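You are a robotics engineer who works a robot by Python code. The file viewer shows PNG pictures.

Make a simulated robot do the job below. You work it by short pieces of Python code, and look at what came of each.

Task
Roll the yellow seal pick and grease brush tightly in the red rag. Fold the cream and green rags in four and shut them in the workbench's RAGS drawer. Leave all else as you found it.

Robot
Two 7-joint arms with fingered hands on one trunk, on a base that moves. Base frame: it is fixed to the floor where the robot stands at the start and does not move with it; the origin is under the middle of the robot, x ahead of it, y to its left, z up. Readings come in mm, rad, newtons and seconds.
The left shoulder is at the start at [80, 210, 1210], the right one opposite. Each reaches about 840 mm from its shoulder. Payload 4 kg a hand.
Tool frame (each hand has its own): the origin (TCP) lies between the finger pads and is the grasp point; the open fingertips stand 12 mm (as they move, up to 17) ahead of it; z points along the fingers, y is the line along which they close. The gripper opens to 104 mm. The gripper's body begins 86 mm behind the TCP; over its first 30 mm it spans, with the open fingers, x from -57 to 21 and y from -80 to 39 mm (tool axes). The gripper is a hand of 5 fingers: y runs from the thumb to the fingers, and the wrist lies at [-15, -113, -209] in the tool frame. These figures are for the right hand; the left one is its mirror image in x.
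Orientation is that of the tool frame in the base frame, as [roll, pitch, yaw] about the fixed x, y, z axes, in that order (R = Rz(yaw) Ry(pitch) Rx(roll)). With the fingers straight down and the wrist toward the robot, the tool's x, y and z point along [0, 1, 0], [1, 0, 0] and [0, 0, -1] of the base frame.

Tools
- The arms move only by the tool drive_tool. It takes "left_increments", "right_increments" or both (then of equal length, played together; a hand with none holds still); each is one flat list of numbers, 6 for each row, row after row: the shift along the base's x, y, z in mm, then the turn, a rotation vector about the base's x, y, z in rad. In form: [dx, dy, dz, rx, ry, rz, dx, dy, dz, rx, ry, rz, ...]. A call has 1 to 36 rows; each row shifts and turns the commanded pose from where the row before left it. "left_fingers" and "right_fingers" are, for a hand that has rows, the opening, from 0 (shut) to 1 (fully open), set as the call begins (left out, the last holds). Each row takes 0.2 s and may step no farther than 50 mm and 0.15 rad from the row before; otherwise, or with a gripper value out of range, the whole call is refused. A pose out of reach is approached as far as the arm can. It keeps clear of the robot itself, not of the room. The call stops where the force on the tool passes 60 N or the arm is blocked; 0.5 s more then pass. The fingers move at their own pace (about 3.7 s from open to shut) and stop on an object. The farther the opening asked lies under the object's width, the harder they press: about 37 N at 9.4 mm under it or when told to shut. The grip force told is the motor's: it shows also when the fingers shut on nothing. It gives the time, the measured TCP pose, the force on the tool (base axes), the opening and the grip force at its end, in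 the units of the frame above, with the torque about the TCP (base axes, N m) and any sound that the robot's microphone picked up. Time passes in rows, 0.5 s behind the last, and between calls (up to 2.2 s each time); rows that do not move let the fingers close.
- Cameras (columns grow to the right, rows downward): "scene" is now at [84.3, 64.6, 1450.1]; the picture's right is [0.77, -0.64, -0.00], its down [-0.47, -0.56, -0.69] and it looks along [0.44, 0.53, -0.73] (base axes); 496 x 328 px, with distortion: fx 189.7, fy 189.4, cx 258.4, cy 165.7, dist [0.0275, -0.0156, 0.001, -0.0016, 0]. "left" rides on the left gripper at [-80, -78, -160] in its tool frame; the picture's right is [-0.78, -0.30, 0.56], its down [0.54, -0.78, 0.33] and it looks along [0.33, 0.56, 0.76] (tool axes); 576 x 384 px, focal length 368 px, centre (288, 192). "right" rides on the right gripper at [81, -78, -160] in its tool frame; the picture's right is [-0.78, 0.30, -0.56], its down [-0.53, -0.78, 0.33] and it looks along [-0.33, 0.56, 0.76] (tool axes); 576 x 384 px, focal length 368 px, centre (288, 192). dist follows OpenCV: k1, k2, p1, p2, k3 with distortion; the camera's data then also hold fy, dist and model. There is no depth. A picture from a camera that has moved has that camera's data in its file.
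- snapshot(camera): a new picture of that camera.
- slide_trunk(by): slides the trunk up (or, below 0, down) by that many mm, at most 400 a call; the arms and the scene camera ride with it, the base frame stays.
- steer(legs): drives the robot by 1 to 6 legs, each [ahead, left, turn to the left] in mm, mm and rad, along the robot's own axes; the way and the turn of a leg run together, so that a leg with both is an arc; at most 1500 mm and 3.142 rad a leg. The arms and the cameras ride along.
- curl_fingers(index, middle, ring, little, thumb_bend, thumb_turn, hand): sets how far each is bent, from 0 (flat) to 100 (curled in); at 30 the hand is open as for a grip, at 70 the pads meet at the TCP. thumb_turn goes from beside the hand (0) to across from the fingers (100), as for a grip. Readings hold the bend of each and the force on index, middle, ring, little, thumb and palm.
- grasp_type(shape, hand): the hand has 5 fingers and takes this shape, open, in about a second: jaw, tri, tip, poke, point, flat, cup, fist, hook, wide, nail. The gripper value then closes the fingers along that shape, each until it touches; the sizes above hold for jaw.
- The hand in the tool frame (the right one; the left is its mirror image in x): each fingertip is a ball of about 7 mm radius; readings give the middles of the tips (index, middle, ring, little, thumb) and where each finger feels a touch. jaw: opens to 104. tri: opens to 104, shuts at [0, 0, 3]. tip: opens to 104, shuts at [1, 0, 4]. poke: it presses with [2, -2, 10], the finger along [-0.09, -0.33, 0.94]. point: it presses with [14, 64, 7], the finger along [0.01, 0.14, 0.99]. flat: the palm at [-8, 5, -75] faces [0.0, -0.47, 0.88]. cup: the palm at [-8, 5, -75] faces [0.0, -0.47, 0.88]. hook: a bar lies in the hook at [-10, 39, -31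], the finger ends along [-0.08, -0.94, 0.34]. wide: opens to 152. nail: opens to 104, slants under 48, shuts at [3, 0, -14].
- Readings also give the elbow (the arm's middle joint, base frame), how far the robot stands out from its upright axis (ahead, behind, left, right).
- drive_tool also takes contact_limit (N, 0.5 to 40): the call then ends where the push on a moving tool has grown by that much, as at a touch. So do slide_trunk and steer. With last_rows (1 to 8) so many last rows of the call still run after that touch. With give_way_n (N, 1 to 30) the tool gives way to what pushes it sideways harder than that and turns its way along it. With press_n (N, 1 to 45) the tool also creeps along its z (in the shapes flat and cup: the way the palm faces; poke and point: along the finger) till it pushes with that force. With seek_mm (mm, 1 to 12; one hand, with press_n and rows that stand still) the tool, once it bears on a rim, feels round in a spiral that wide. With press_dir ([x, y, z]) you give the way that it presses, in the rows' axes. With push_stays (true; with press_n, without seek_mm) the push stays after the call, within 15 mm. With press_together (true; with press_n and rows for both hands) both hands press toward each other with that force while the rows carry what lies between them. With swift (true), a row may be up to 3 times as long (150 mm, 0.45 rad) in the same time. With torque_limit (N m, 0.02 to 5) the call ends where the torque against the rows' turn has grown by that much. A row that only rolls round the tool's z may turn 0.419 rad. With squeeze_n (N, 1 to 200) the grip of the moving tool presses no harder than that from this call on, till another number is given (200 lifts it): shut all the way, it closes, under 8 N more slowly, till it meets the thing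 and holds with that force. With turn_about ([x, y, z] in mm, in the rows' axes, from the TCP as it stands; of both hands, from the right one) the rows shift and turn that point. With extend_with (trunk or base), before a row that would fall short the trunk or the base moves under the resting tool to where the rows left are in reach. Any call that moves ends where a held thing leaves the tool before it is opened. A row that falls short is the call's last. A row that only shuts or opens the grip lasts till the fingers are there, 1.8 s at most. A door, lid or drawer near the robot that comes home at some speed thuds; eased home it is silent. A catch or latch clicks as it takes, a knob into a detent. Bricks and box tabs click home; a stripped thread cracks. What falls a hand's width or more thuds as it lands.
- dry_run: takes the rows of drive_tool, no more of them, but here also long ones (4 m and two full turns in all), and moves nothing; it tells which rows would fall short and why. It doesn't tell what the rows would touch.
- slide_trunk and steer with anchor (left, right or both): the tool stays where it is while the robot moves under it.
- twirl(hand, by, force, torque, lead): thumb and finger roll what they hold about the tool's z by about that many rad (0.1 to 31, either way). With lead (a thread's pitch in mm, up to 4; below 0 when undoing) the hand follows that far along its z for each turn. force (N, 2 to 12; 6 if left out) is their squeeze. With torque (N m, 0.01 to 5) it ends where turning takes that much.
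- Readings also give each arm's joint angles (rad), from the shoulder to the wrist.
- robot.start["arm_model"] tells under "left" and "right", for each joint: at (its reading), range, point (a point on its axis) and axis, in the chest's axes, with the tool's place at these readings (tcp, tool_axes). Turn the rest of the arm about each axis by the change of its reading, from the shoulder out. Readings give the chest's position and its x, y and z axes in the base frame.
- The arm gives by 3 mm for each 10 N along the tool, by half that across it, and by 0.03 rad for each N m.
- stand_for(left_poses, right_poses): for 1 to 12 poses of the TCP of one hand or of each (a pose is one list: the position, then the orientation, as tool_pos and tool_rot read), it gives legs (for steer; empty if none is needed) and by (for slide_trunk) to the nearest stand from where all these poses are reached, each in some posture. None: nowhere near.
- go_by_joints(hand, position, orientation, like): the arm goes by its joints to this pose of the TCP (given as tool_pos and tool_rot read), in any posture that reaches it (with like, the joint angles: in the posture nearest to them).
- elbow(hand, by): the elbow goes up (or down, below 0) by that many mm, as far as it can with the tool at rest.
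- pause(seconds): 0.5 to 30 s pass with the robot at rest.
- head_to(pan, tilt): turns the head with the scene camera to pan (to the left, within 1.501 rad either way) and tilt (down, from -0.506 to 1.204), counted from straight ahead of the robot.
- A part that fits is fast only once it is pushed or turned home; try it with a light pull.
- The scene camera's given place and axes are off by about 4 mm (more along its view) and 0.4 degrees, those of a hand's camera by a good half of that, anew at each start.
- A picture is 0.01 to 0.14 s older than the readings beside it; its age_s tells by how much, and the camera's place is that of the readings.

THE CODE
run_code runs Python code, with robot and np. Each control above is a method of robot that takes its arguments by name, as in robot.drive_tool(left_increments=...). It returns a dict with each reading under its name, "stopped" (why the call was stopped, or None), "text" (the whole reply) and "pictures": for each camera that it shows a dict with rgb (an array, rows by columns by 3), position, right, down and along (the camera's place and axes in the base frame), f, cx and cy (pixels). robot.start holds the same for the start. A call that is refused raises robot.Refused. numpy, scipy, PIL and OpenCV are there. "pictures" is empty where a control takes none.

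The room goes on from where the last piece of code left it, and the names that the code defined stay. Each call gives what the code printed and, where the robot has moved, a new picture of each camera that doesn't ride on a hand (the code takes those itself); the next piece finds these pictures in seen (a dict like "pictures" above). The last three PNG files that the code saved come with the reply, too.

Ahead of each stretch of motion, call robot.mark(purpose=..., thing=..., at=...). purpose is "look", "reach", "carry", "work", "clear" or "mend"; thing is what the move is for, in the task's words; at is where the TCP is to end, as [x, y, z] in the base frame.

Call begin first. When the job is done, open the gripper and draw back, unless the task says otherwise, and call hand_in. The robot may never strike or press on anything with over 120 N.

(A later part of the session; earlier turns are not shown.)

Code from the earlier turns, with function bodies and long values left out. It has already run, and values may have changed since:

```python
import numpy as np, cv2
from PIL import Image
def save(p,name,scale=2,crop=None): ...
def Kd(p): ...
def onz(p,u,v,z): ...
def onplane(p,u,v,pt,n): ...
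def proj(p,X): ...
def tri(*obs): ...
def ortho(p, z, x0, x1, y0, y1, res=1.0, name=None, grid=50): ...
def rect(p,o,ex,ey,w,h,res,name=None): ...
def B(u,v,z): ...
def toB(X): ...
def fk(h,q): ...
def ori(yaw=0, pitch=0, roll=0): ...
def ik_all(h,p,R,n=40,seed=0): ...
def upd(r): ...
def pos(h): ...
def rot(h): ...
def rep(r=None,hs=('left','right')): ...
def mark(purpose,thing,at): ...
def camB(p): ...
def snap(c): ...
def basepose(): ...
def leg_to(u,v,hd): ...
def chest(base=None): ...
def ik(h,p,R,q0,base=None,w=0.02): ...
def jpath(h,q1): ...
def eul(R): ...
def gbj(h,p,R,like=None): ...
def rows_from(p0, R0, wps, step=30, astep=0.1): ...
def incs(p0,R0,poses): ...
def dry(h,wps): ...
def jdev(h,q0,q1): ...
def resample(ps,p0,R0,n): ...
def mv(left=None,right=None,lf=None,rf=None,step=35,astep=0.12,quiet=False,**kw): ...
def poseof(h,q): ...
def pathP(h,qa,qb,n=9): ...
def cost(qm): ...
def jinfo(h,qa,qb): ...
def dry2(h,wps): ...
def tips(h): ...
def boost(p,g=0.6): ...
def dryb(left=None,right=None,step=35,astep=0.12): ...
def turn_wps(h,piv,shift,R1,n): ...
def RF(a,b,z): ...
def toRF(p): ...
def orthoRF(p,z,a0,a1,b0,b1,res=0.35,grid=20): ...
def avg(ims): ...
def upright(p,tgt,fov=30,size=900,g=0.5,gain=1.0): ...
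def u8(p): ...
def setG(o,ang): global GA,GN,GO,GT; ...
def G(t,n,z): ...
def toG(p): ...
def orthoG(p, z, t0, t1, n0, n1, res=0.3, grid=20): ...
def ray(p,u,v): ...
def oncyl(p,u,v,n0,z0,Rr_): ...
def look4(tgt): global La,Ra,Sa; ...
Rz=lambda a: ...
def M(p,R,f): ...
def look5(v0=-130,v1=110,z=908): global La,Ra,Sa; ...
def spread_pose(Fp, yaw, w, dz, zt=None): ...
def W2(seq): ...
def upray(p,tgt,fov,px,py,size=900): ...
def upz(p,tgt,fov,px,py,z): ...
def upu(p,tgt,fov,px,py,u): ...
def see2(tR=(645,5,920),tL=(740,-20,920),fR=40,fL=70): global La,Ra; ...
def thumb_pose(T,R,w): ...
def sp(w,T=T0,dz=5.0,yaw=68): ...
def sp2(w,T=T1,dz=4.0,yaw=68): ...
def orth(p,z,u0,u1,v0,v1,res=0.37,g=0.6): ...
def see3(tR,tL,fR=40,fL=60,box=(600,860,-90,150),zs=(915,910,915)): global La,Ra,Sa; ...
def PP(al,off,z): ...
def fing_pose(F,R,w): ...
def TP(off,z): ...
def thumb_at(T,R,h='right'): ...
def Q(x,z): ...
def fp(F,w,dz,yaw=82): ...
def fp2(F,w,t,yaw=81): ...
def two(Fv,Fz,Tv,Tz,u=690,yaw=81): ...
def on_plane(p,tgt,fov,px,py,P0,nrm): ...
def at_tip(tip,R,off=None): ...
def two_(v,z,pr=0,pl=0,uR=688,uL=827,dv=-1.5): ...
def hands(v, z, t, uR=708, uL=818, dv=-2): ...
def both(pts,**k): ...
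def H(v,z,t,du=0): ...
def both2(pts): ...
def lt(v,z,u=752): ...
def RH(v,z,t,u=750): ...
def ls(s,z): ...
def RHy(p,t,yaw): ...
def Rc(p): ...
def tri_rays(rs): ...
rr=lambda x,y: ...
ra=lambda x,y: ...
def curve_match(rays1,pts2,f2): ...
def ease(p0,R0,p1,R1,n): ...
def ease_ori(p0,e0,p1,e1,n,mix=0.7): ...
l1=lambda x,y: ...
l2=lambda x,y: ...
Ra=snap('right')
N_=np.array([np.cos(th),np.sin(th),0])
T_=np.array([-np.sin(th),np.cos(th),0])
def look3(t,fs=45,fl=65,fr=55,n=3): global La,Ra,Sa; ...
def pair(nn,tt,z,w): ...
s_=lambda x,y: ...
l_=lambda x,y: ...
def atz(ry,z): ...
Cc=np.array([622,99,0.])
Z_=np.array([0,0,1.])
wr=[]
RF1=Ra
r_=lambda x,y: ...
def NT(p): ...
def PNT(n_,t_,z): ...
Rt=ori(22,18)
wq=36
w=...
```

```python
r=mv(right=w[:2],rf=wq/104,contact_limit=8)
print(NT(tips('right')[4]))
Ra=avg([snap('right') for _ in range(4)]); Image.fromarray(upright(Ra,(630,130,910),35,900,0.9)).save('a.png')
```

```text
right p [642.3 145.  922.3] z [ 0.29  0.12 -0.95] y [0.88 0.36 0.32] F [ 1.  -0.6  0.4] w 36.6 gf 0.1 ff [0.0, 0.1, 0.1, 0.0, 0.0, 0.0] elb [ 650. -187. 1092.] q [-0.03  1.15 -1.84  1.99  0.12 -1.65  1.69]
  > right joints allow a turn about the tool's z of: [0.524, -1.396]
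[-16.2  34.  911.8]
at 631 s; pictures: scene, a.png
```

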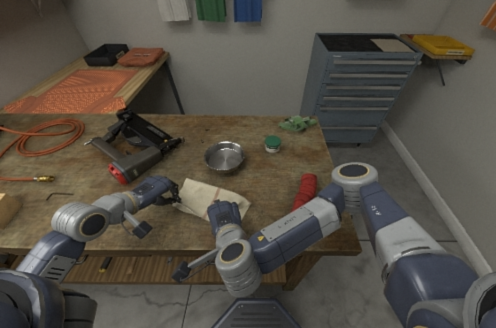

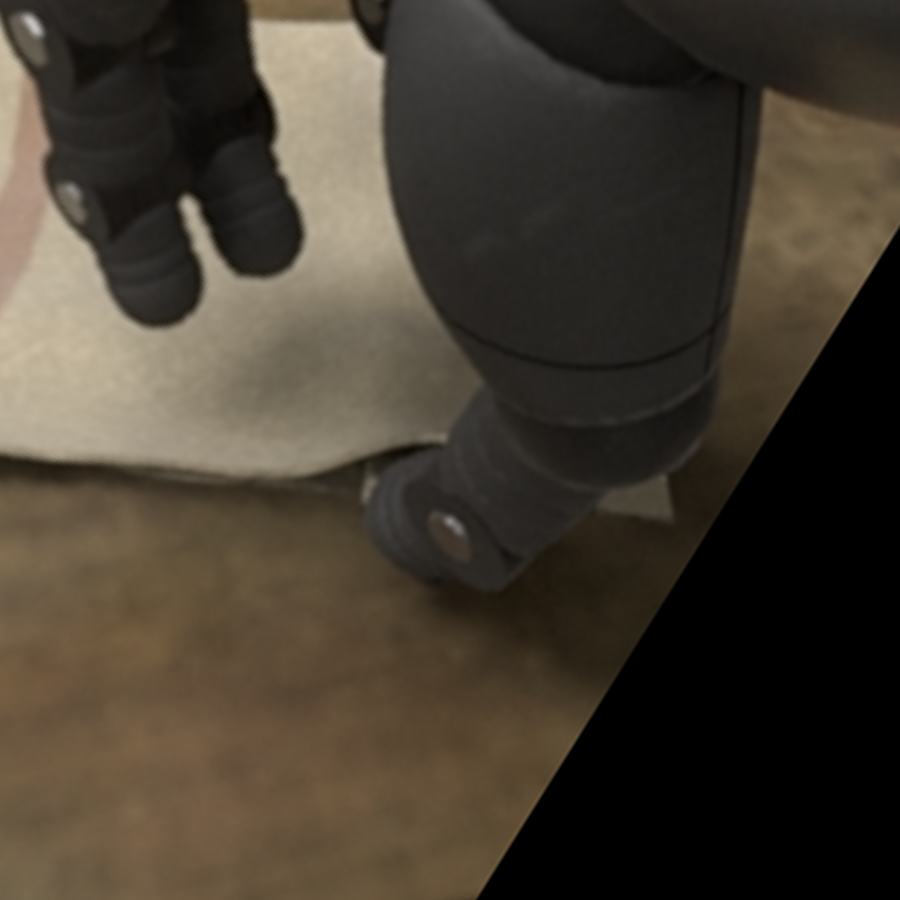

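```python
r=mv(right=[(pos('right')+13*N_-1.5*T_-0.8*Z_,None,3)])
print(NT(tips('right')[4]))
Ra=avg([snap('right') for _ in range(4)]); Image.fromarray(upright(Ra,(635,130,910),35,900,0.9)).save('a.png')
```

```text
right p [653.7 139.2 921.5] z [ 0.29  0.12 -0.95] y [0.88 0.36 0.32] F [-0.8 -0.6 -1.1] w 36.6 gf 0.1 ff [0.0, 0.1, 0.0, 0.0, 0.0, 0.0] elb [ 650. -200. 1095.] q [ 0.02  1.16 -1.85  1.99  0.12 -1.61  1.68]
  > right joints allow a turn about the tool's z of: [0.524, -1.396]
[ -3.4  32.9 911. ]
at 633 s; pictures: scene, a.png
```

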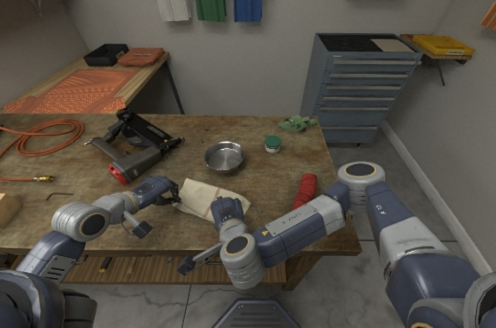

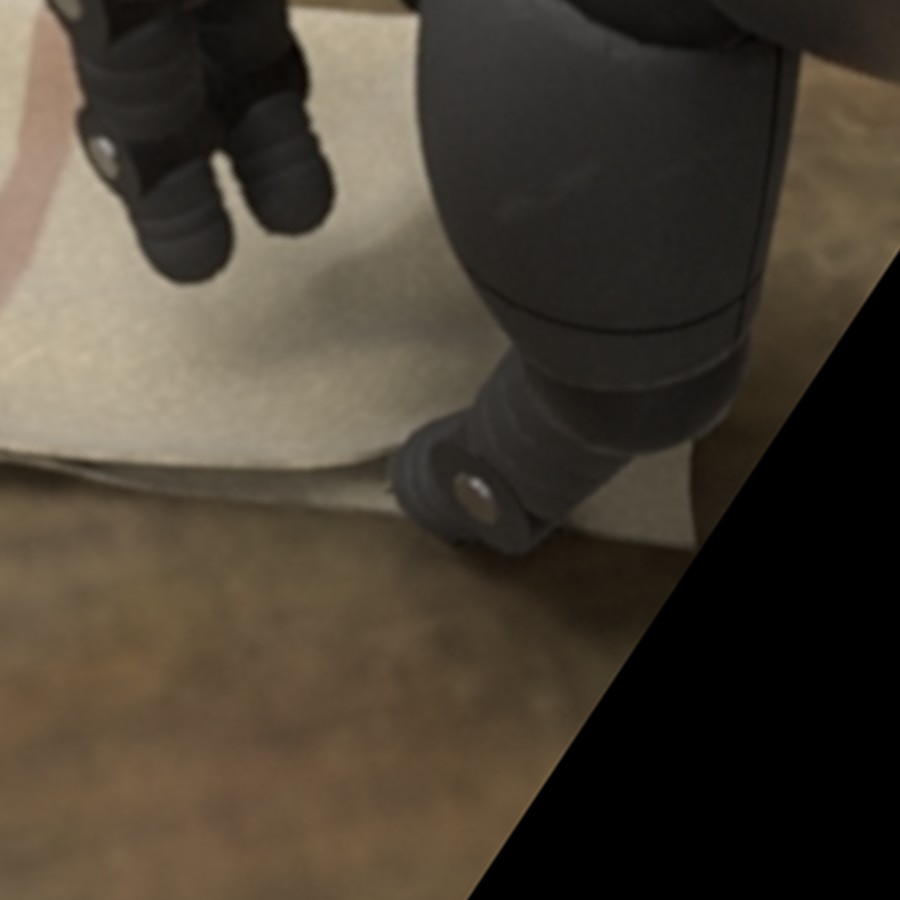

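```python
r=mv(right=[(pos('right')+1*N_-28*T_,None,4)])
print(NT(tips('right')[4]))
Ra=avg([snap('right') for _ in range(4)]); Image.fromarray(upright(Ra,(630,115,910),35,900,0.9)).save('a.png')
```

```text
right p [644.5 112.7 922.1] z [ 0.29  0.12 -0.95] y [0.88 0.36 0.32] F [-0.2  1.6  0.1] w 36.6 gf 0.0 ff [0.0, 0.1, 0.0, 0.0, 0.0, 0.0] elb [ 649. -221. 1097.] q [ 0.1   1.16 -1.92  2.08  0.08 -1.63  1.7 ]
  > right joints allow a turn about the tool's z of: [0.524, -1.396]
[ -2.1   4.9 911.5]
at 634 s; pictures: scene, a.png
```

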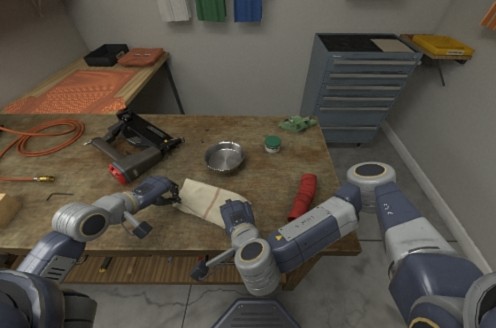

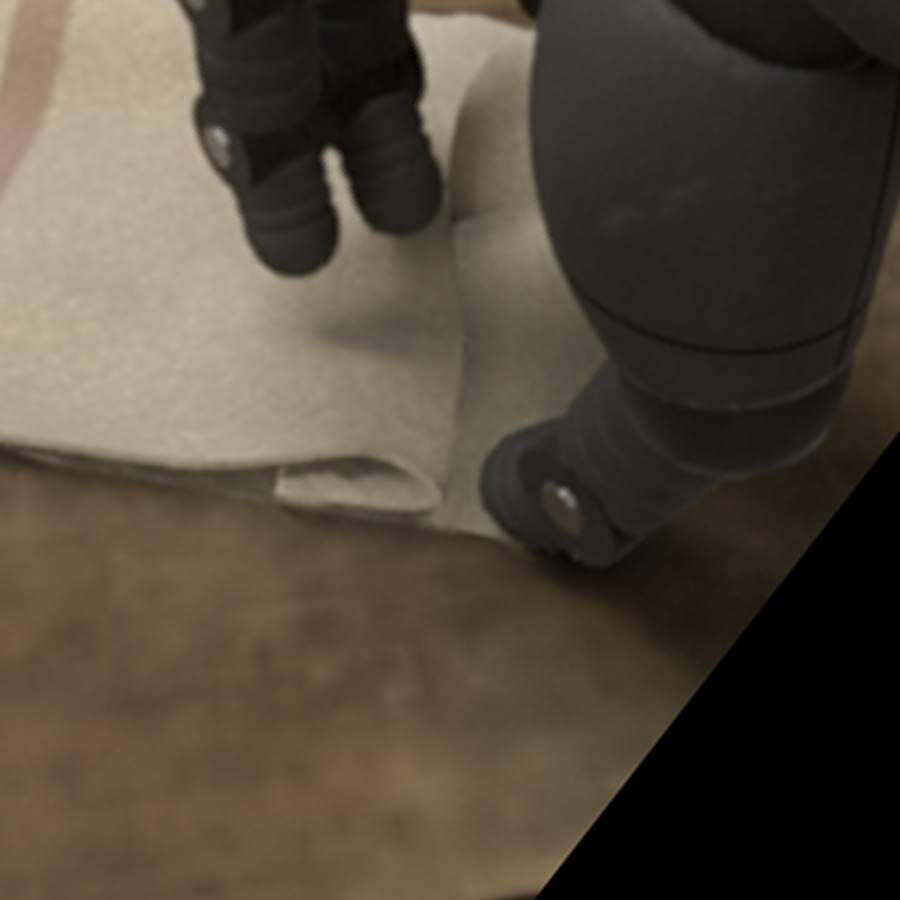

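```python
PL_fold=pos('left').copy(); RL_fold=rot('left').copy(); print(NT(PL_fold))
pr=pos('right')
wl=[(PL_fold+8*N_-2*T_+22*Z_,None,3),(PL_fold+24*N_-10*T_+52*Z_,ori(-28,10),4)]
wr=[(pr-16*N_+12*T_+12*Z_,None,2),(thumb_pose(PNT(-24,88,922),ori(20,18),wq),ori(20,18),5)]
dryb(left=wl,right=wr)
r=mv(left=wl,right=wr)
print(NT(tips('right')[4]))
Ra=avg([snap('right') for _ in range(4)]); La=avg([snap('left') for _ in range(3)])
Image.fromarray(upright(Ra,(660,180,915),50,900,0.9)).save('a.png'); Image.fromarray(upright(La,(690,220,915),55,900,0.9)).save('b.png')
```

```text
[ 16.3 216.7 929.1]
7 ['every row is in reach']
left p [736.1 275.4 981.1] z [ 0.15 -0.08 -0.98] y [ 0.87 -0.46  0.17] F [-0.7  1.   0.1] w 0.0 gf 14.5 ff [0.1, 0.0, 0.0, 0.0, 0.0, 0.1] elb [ 371.  514. 1078.] q [ 1.51  1.12 -1.5   2.1   1.17 -1.03  0.04]
right p [653.5 197.5 933.6] z [ 0.28  0.11 -0.95] y [0.89 0.33 0.3 ] F [ 0.2 -0.1  0. ] w 36.6 gf 0.1 ff [0.0, 0.1, 0.1, 0.0, 0.0, 0.1] elb [ 649. -136. 1097.] q [-0.21  1.18 -1.69  1.8   0.21 -1.66  1.66]
  > left joints allow a turn about the tool's z of: [3.316, -2.443]
  > right joints allow a turn about the tool's z of: [1.396, -1.396]
[-26.1  87.5 923.4]
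at 636 s; pictures: scene, a.png, b.png
```

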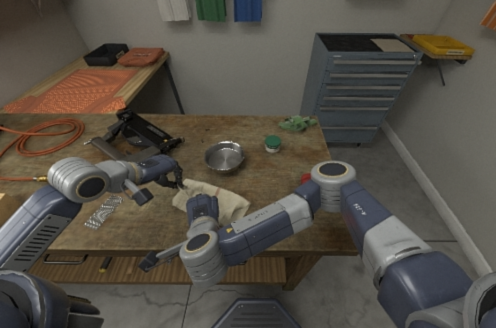

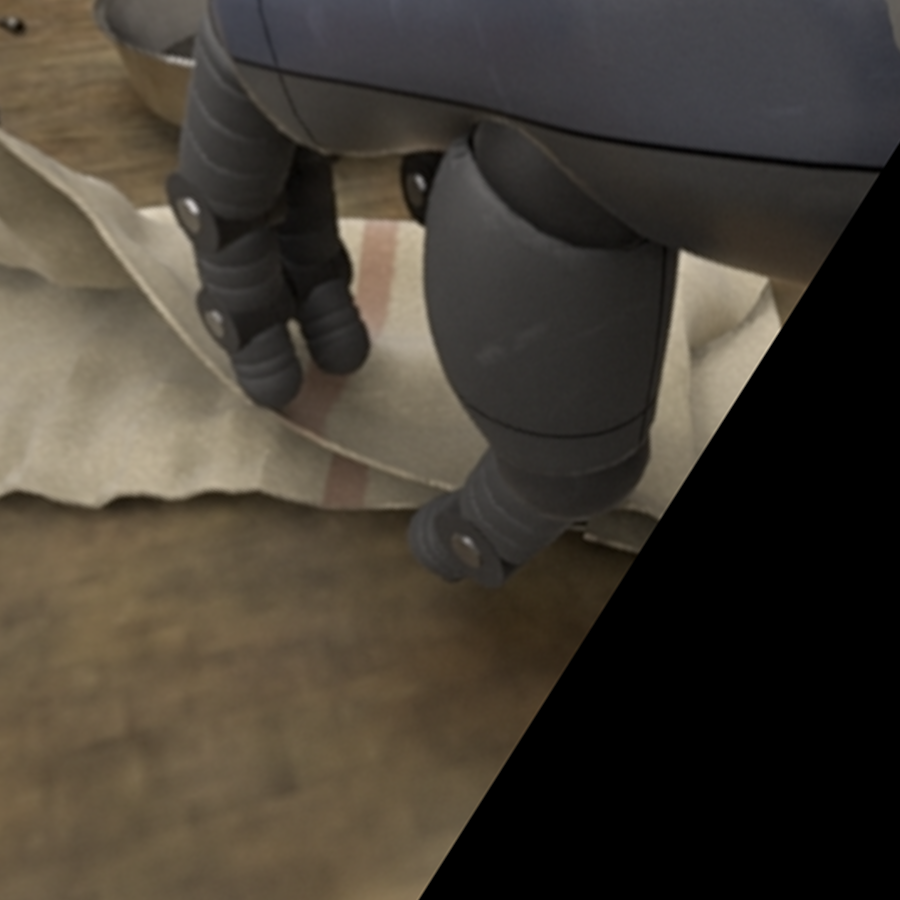

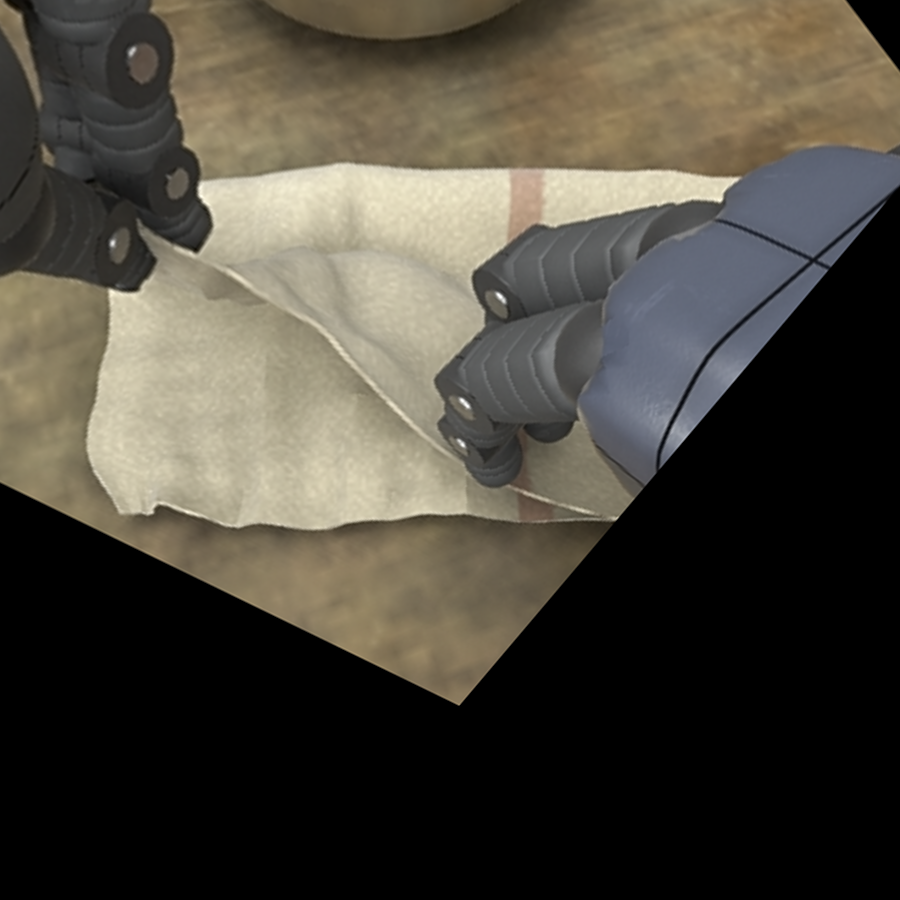

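```python
pl=pos('left')
wl=[(pl-14*N_+12*T_+8*Z_,None,5)]
wr=[(thumb_pose(PNT(-22,45,925),ori(15,14),26),ori(15,14),5)]
dryb(left=wl,right=wr)
r=mv(left=wl,right=wr,rf=0.25)
print(NT(tips('right')[4]))
Ra=avg([snap('right') for _ in range(4)]); La=avg([snap('left') for _ in range(3)])
Image.fromarray(upright(Ra,(650,155,912),45,900,0.9)).save('a.png'); Image.fromarray(upright(La,(680,200,915),55,900,0.9)).save('b.png')
```

```text
5 ['every row is in reach']
left p [728.6 292.3 989.2] z [ 0.15 -0.08 -0.98] y [ 0.87 -0.46  0.18] F [0.4 1.4 1.1] w 0.0 gf 15.1 ff [0.0, 0.0, 0.1, 0.0, 0.0, 0.0] elb [ 354.  516. 1083.] q [ 1.57  1.14 -1.47  2.1   1.25 -1.04 -0.03]
right p [637.5 154.1 933.6] z [ 0.23  0.06 -0.97] y [0.94 0.25 0.24] F [ 0.3  1.8 -0.2] w 24.6 gf 0.2 ff [0.0, 0.0, 0.0, 0.0, 0.1, 0.0] elb [ 647. -154. 1088.] q [-0.15  1.14 -1.69  1.92  0.25 -1.8   1.7 ]
  > left joints allow a turn about the tool's z of: [3.316, -1.396]
  > right joints allow a turn about the tool's z of: [1.222, -1.396]
[-21.4  45.5 925. ]
at 637 s; pictures: scene, a.png, b.png
```

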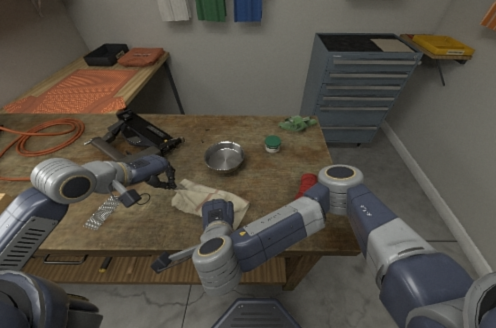

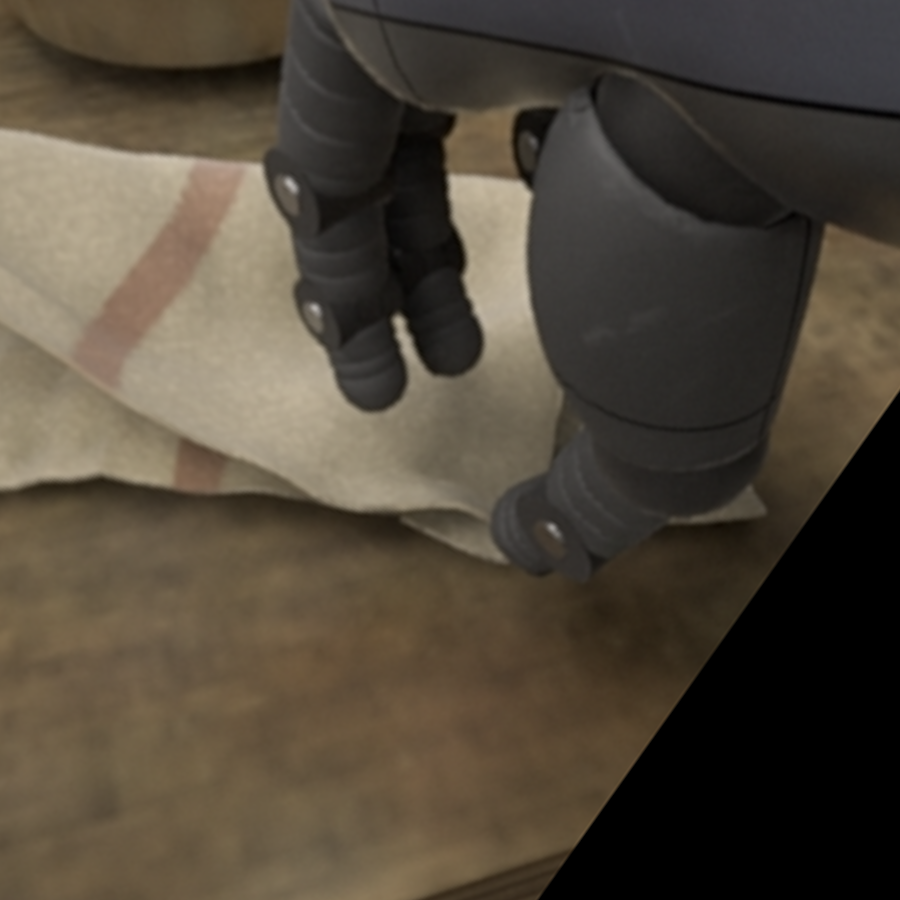

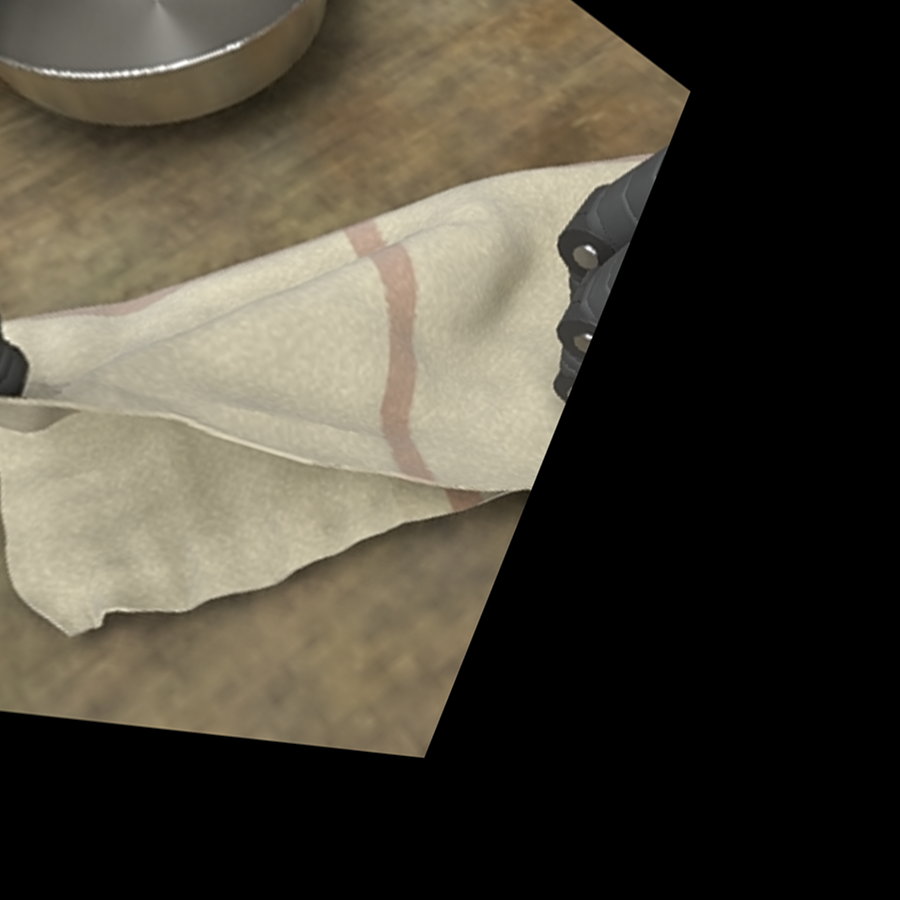

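```python
def orthNT(p,z,n0,n1,t0,t1,res=0.2,g=0.9,O=None,N=None,T=None):
    O=Cc if O is None else O; N=N_ if N is None else N; T=T_ if T is None else T
    ns=np.arange(n1,n0,-res); ts=np.arange(t1,t0,-res); TT,NN=np.meshgrid(ts,ns)
    X=O+NN.reshape(-1,1)*N+TT.reshape(-1,1)*T+z*Z_
    uv=proj(p,X).astype(np.float32)
    im=cv2.remap(np.ascontiguousarray(p['rgb']).astype(np.float32),uv[:,0].reshape(NN.shape),uv[:,1].reshape(NN.shape),cv2.INTER_CUBIC)
    im=np.ascontiguousarray((255*np.clip(im/255.,0,1)**g).astype(np.uint8)); ov=im.copy()
    for n_ in range(int(np.ceil(n0/20))*20,int(n1)+1,20):
        y=int((n1-n_)/res); cv2.line(ov,(0,y),(im.shape[1],y),(0,255,255),1); cv2.putText(im,str(n_),(2,y-2),0,0.45,(255,255,0),1); cv2.putText(ov,str(n_),(2,y-2),0,0.45,(255,255,0),1)
    for t_ in range(int(np.ceil(t0/20))*20,int(t1)+1,20):
        x=int((t1-t_)/res); cv2.line(ov,(x,0),(x,im.shape[0]),(0,255,255),1); cv2.putText(im,str(t_),(x+2,14),0,0.45,(255,255,0),1); cv2.putText(ov,str(t_),(x+2,14),0,0.45,(255,255,0),1)
    return cv2.addWeighted(im,0.72,ov,0.28,0)
Sa=avg([snap('scene') for _ in range(8)])
Image.fromarray(orthNT(Ra,904,-45,130,-20,150,0.18)).save('a.png')
Image.fromarray(orthNT(Sa,904,-45,150,-30,250,0.3)).save('b.png')
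```

```text
at 637 s; pictures: a.png, b.png
```

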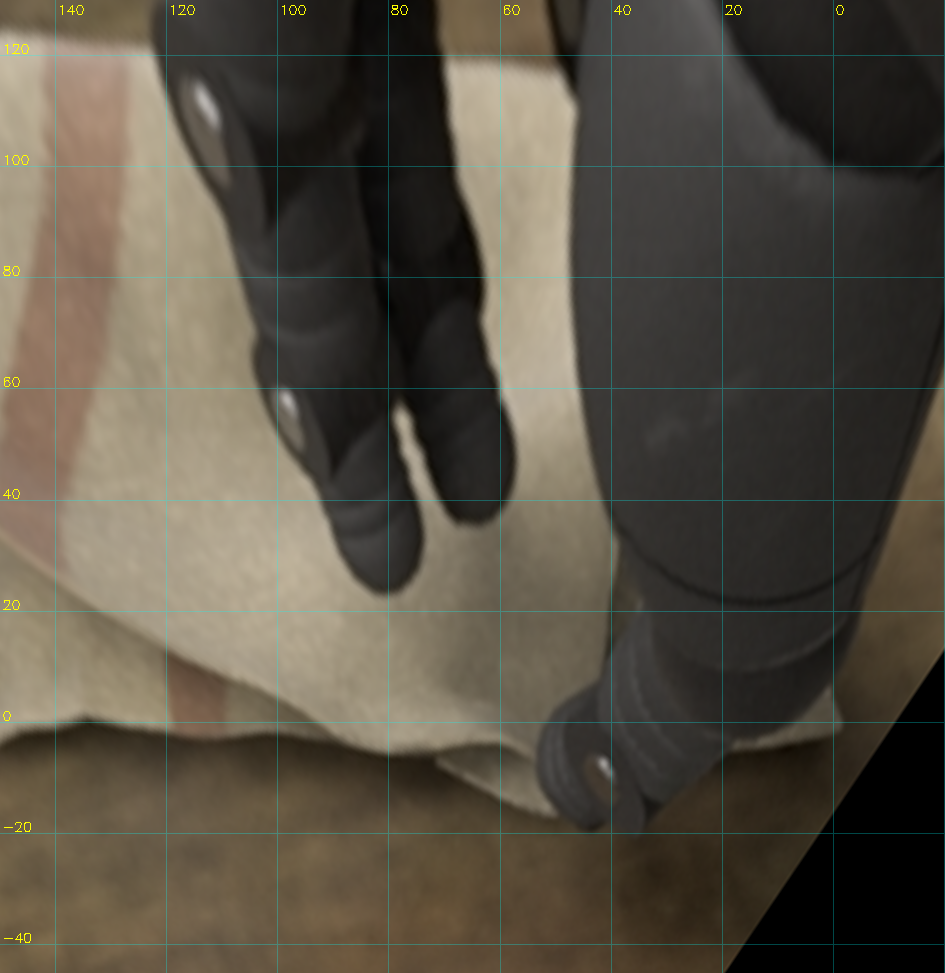

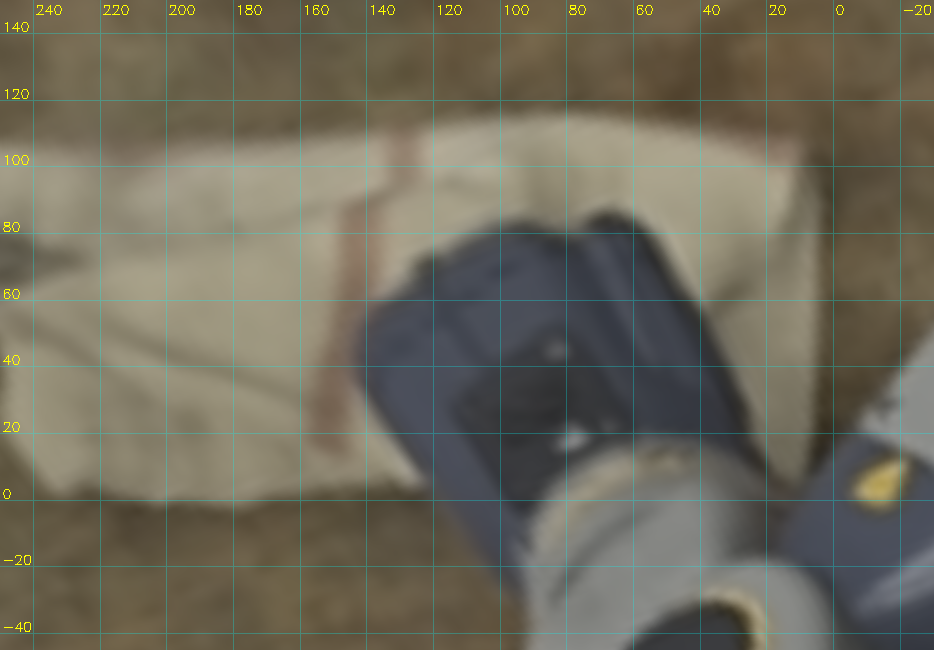

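```python
Rt=ori(15,14); off=tips('right')[4]-pos('right')
r=mv(right=[(PNT(-14.5,55,919)-off,None,2),(PNT(-13,55.5,908)-off,None,3)],contact_limit=6)
print(NT(tips('right')[4]))
Ra=avg([snap('right') for _ in range(4)])
Image.fromarray(upright(Ra,(635,150,908),35,900,0.9)).save('a.png')
```

```text
STOPPED stopped in row 5 (right hand): the force on the tool changed by as much as was asked; the commanded pose now lies on the row's line, as far along as the tool got
right p [649.4 160.3 917.8] z [ 0.23  0.06 -0.97] y [0.94 0.25 0.24] F [-0.6  1.  -0.1] w 24.6 gf 0.1 ff [0.0, 0.0, 0.1, 0.0, 0.0, 0.0] elb [ 645. -157. 1083.] q [-0.14  1.12 -1.71  1.86  0.22 -1.73  1.69]
  > right joints allow a turn about the tool's z of: [1.396, -1.396]
  > stopped in row 5 (right hand): the force on the tool changed by as much as was asked; the commanded pose now lies on the row's line, as far along as the tool got
[-12.7  55.7 909.2]
at 639 s; pictures: scene, a.png
```

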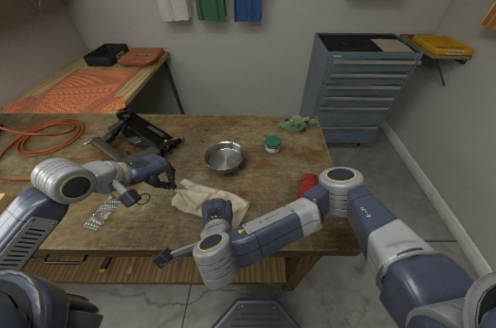

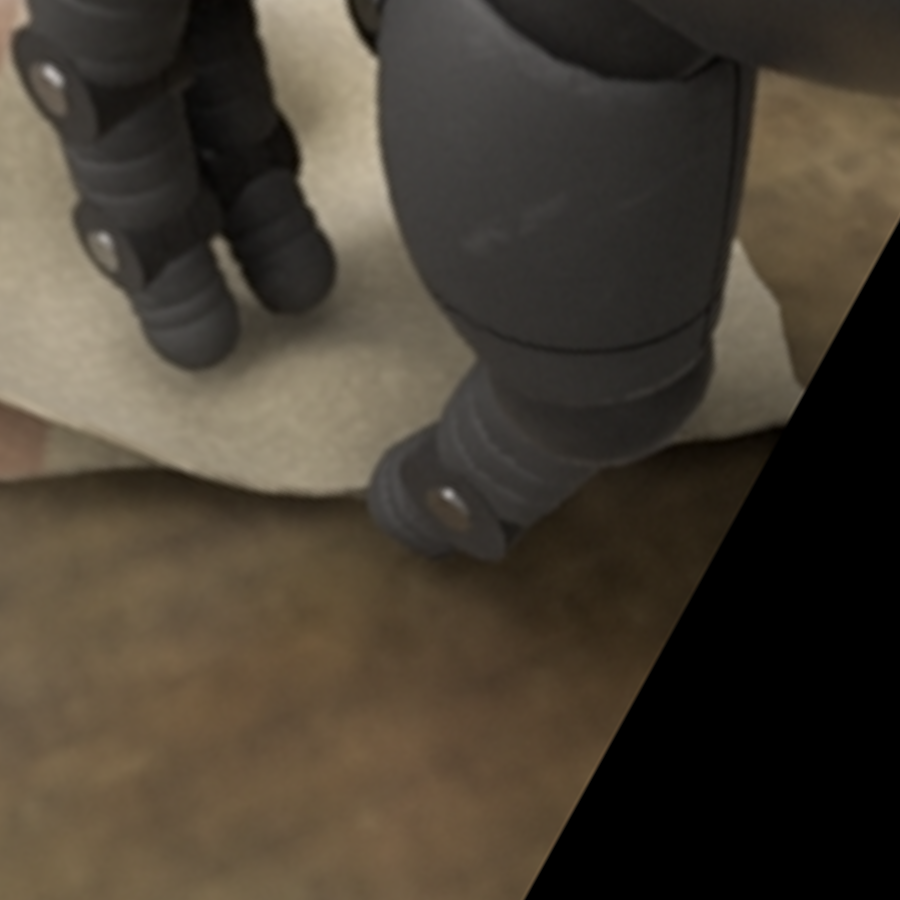

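```python
p=pos('right')
r=mv(right=[(None,None,3),(p-25*T_-1*N_,None,6)],press_n=4,press_dir=(0,0,-1))
print(NT(tips('right')[4]))
Ra=avg([snap('right') for _ in range(4)])
Image.fromarray(upright(Ra,(630,140,908),35,900,0.9)).save('a.png')
```

```text
right p [639.3 138.3 917.2] z [ 0.24  0.07 -0.97] y [0.94 0.25 0.24] F [1.7 2.2 5.4] w 24.8 gf 0.0 ff [0.0, 0.1, 0.0, 0.1, 5.6, 0.1] elb [ 643. -175. 1077.] q [-0.07  1.1  -1.75  1.95  0.18 -1.76  1.71]
  > right joints allow a turn about the tool's z of: [0.349, -1.396]
[-14.9  32.5 909.7]
at 641 s; pictures: scene, a.png
```

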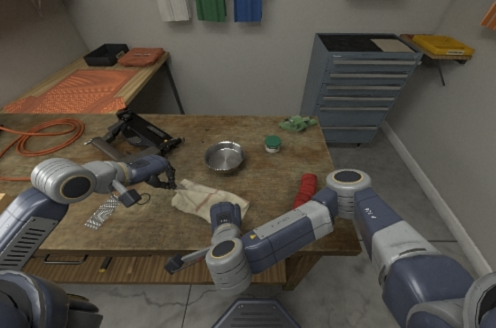

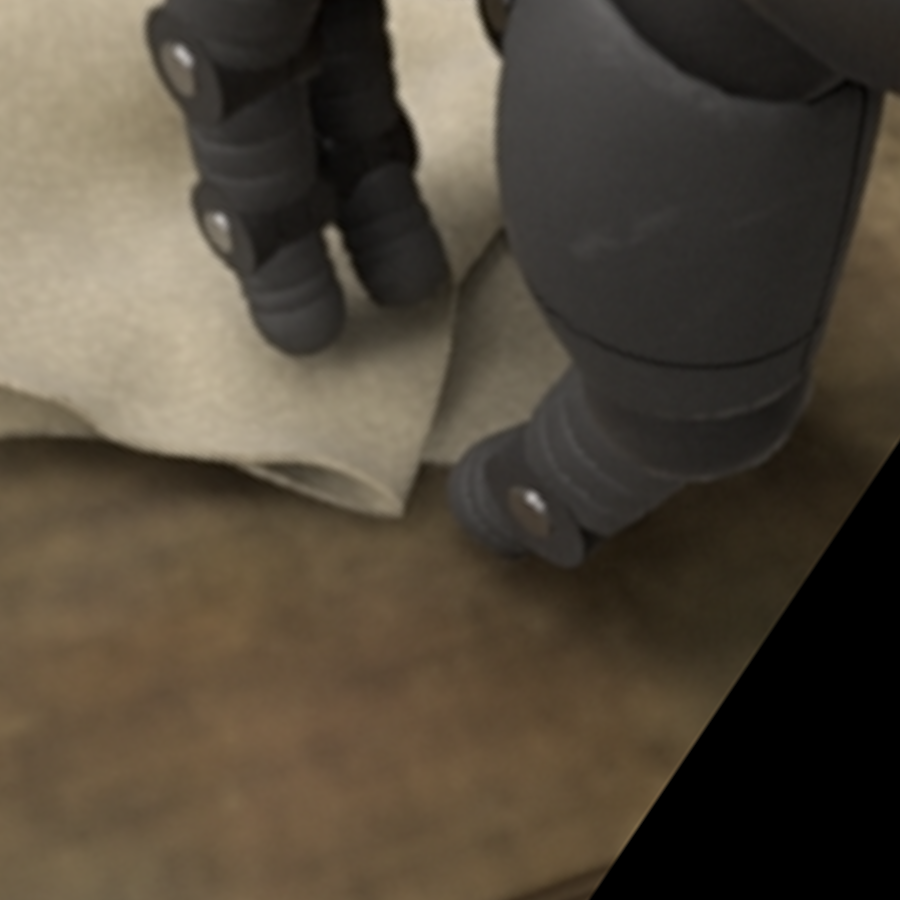

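```python
Rt=ori(2,10); wq=20
wl=[(None,ori(-50,10),7)]
wr=[(pos('right')-6*N_+8*T_+12*Z_,None,2),(thumb_pose(PNT(-22,100,917),Rt,wq),Rt,5)]
dryb(left=wl,right=wr)
cr=wr[-1][0]+Rt@np.array([81,-78,-160]); cl=pos('left')+ori(-50,10)@np.array([-80,-78,-160]); print(cr,cl,np.linalg.norm(cr-cl))
```

```text
7 ['every row is in reach']
[ 548.809  277.857 1067.597] [ 600.018  321.06  1133.325] 93.85566178727393
at 641 s; pictures: scene
```

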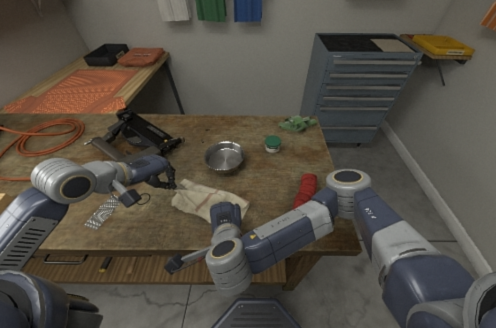

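```python
mark('mend','cream rag',tuple(wr[-1][0]))
r=mv(left=wl,right=wr,rf=wq/104)
print([NT(t) for t in tips('right')[[0,1,4]]])
Ra=avg([snap('right') for _ in range(4)]); La=avg([snap('left') for _ in range(3)])
Image.fromarray(upright(Ra,(665,195,915),50,900,0.9)).save('a.png'); Image.fromarray(upright(La,(675,205,915),50,900,0.9)).save('b.png')
```

```text
left p [728.9 291.9 989.8] z [ 0.11 -0.14 -0.98] y [ 0.63 -0.75  0.18] F [-0.9  3.6  1.6] w 0.0 gf 15.1 ff [0.0, 0.0, 0.0, 0.1, 0.0, 0.0] elb [ 375.  519. 1088.] q [ 1.49  1.16 -1.4   1.89  1.66 -1.14 -0.59]
right p [655.8 199.5 921.1] z [ 0.17 -0.   -0.99] y [0.98 0.04 0.17] F [ 1.  -0.3  0.7] w 18.0 gf 0.0 ff [0.0, 0.0, 0.0, 0.0, 0.1, 0.1] elb [ 631.  -94. 1078.] q [-0.38  1.12 -1.5   1.59  0.31 -1.87  1.74]
  > left joints allow a turn about the tool's z of: [2.793, -2.967]
  > right joints allow a turn about the tool's z of: [1.396, -3.491]
[array([  5.6, 121. , 920.3]), array([ 13.2, 104.1, 920.2]), array([-22.8,  98.8, 914.5])]
at 643 s; pictures: scene, a.png, b.png
```

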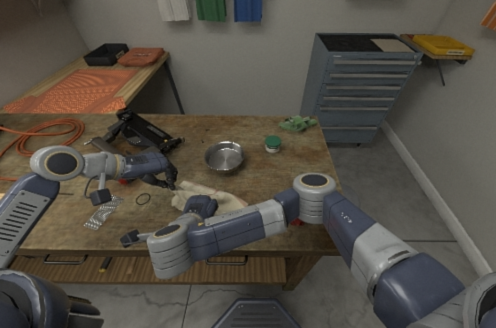

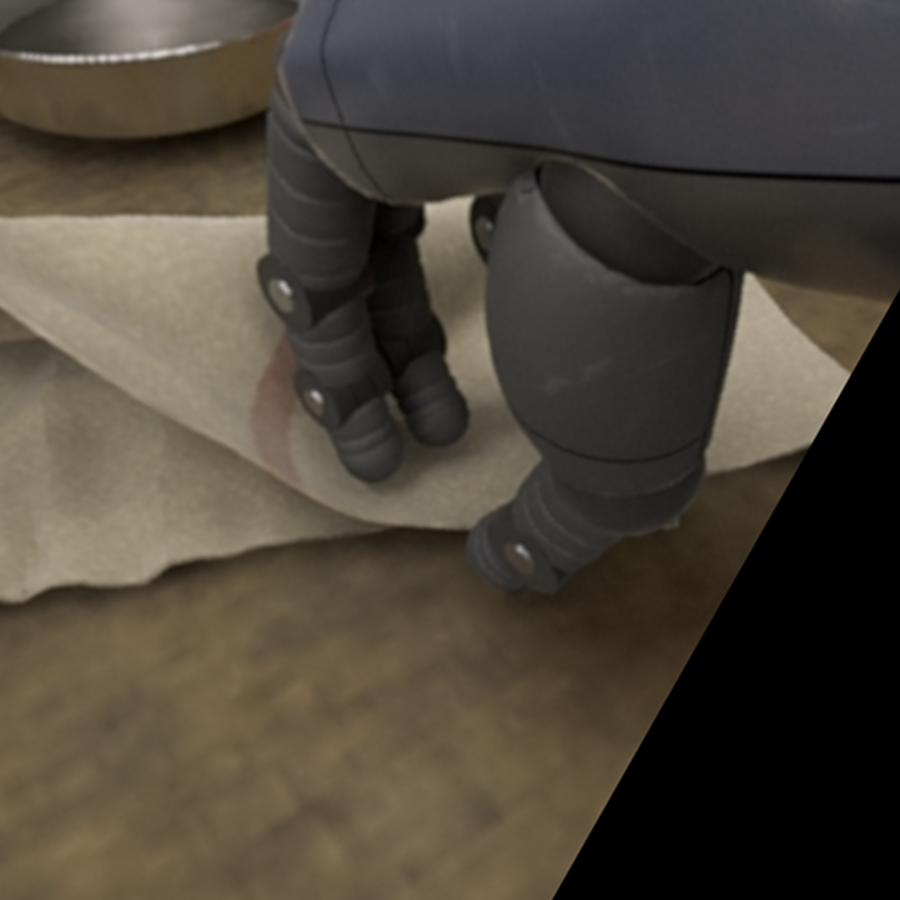

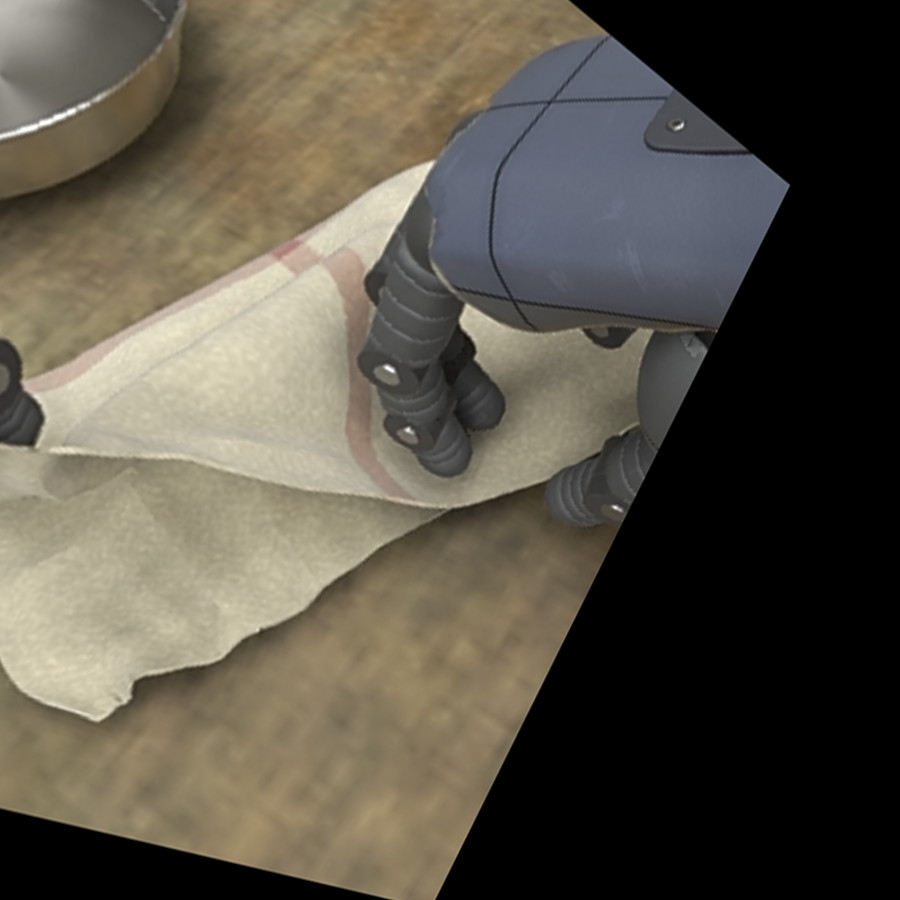

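```python
r_=lambda x,y: upray(Ra,(665,195,915),50,x,y); l_=lambda x,y: upray(La,(675,205,915),50,x,y)
X,e=tri_rays([r_(292,485),l_(405,499)]); print(NT(X),e)
for X,e in curve_match([r_(100,375),r_(200,432),r_(250,460),r_(330,506),r_(370,521),r_(420,528),r_(460,530)],[(50,452),(180,460),(250,478),(330,492),(400,500),(450,507),(500,497),(550,483)],l_): print(NT(X),e)
for p in ((100,592),(200,562),(300,540),(380,528)): print('bottom',NT(atz(r_(*p),902.5)))
```

```text
[  1.7 138.  916.4] [1.5, 1.5]
[ 53.1 179.9 908.8] [0.0, 0.0]
[ 26.5 157.4 910.3] [0.0, 0.0]
[ 21.1 147.7 904.3] [0.0, 0.0]
[ 22.9 131.1 881.5] [0.0, 0.0]
[  9.4 123.  889.3] [0.0, 0.0]
[  0.5 112.8 894.7] [0.0, 0.0]
[ -3.2 104.4 896. ] [0.0, 0.0]
bottom [ -7.  180.9 902.5]
bottom [ -4.  160.6 902.5]
bottom [ -3.1 139.5 902.5]
bottom [ -3.8 122.3 902.5]
at 643 s; pictures: none, as the robot has not moved
```

```python
Rt=ori(12,16); wq=18
wl=[(pos('left')+10*Z_,ori(-55,8),4),(None,None,3)]
wr=[(thumb_pose(PNT(-20,122,914),Rt,wq),Rt,4),(thumb_pose(PNT(-3,126,912.8),Rt,wq),Rt,3)]
dryb(left=wl,right=wr)
r=mv(left=wl,right=wr)
print([NT(t) for t in tips('right')[[0,1,4]]])
Ra=avg([snap('right') for _ in range(4)]); La=avg([snap('left') for _ in range(3)])
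Image.fromarray(upright(Ra,(675,215,915),45,900,0.9)).save('a.png'); Image.fromarray(upright(La,(680,215,915),50,900,0.9)).save('b.png')
```

```text
7 ['every row is in reach']
left p [728.7 292.2 999.5] z [ 0.08 -0.11 -0.99] y [ 0.57 -0.81  0.14] F [-0.4  0.6 -1.4] w 0.0 gf 15.1 ff [0.1, 0.0, 0.0, 0.0, 0.1, 0.0] elb [ 392.  524. 1101.] q [ 1.43  1.21 -1.36  1.84  1.73 -1.22 -0.65]
right p [681.9 219.9 920.7] z [ 0.27  0.06 -0.96] y [0.94 0.2  0.28] F [-0.3  1.5  1.1] w 18.0 gf 0.2 ff [0.1, 0.0, 0.0, 0.1, 0.1, 0.0] elb [ 639. -106. 1088.] q [-0.33  1.15 -1.6   1.58  0.22 -1.68  1.67]
  > left joints allow a turn about the tool's z of: [2.793, -2.967]
  > right joints allow a turn about the tool's z of: [1.571, -1.396]
[array([ 19.4, 151.4, 921.8]), array([ 29.8, 136. , 921.7]), array([ -4.2, 125.3, 912.1])]
at 645 s; pictures: scene, a.png, b.png
```

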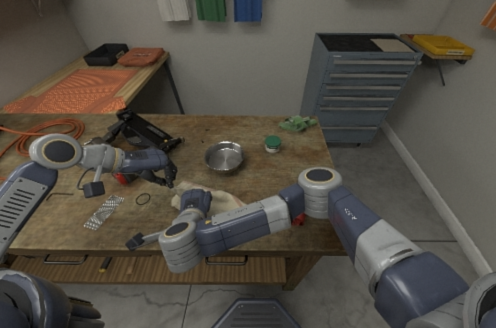

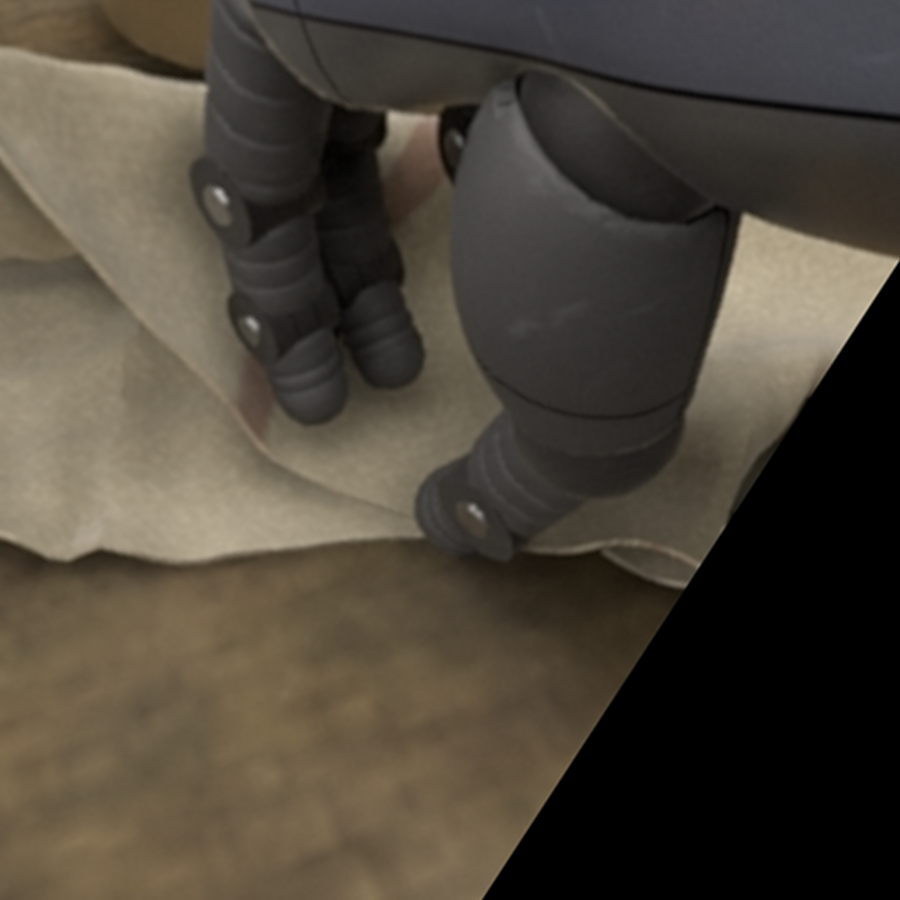

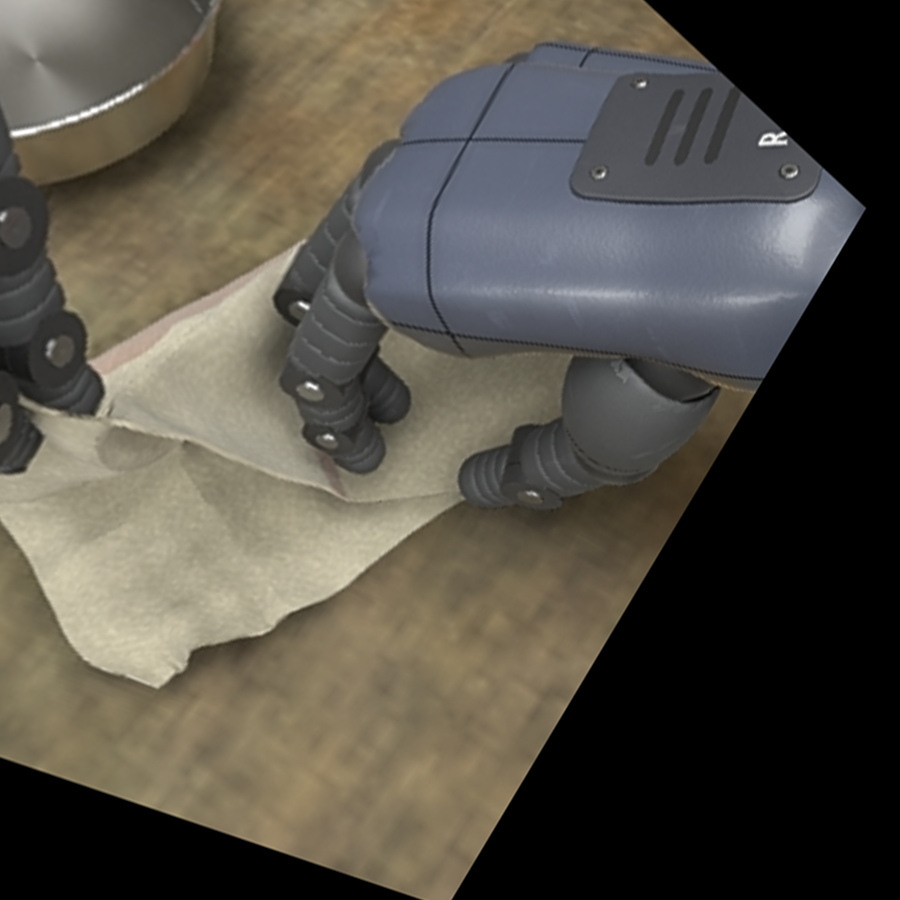

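```python
Rt=ori(25,12)
wr=[(pos('right')-18*N_-12*T_+16*Z_,None,2),(PNT(-25,15,950),Rt,6)]
wl=[(pos('left')+2*N_-5*T_+6*Z_,None,2),(PNT(45,178,1058),ori(-30,8),6)]
dryb(left=wl,right=wr)
mark('mend','cream rag',tuple(wl[-1][0]))
r=mv(left=wl,right=wr)
look3(tuple(PNT(20,100,935)),fs=35,fl=65,fr=60)
```

```text
8 ['every row is in reach']
left p [ 730.4  247.1 1058.4] z [ 0.12 -0.07 -0.99] y [ 0.85 -0.5   0.14] F [0.6 2.3 1.3] w 0.0 gf 15.4 ff [0.0, 0.1, 0.0, 0.0, 0.0, 0.0] elb [ 416.  537. 1156.] q [ 1.36  1.4  -1.29  2.12  1.4  -1.12  0.22]
right p [605.1 123.  950.2] z [ 0.19  0.1  -0.98] y [0.88 0.42 0.21] F [0.7 1.  0.6] w 18.0 gf 0.0 ff [0.1, 0.0, 0.0, 0.0, 0.1, 0.1] elb [ 649. -196. 1092.] q [ 0.    1.15 -1.73  2.15  0.26 -1.74  1.59]
  > left joints allow a turn about the tool's z of: [2.793, -1.92]
  > right joints allow a turn about the tool's z of: [0.349, -1.222]
at 647 s; pictures: scene, a.png, b.png, c.png
```

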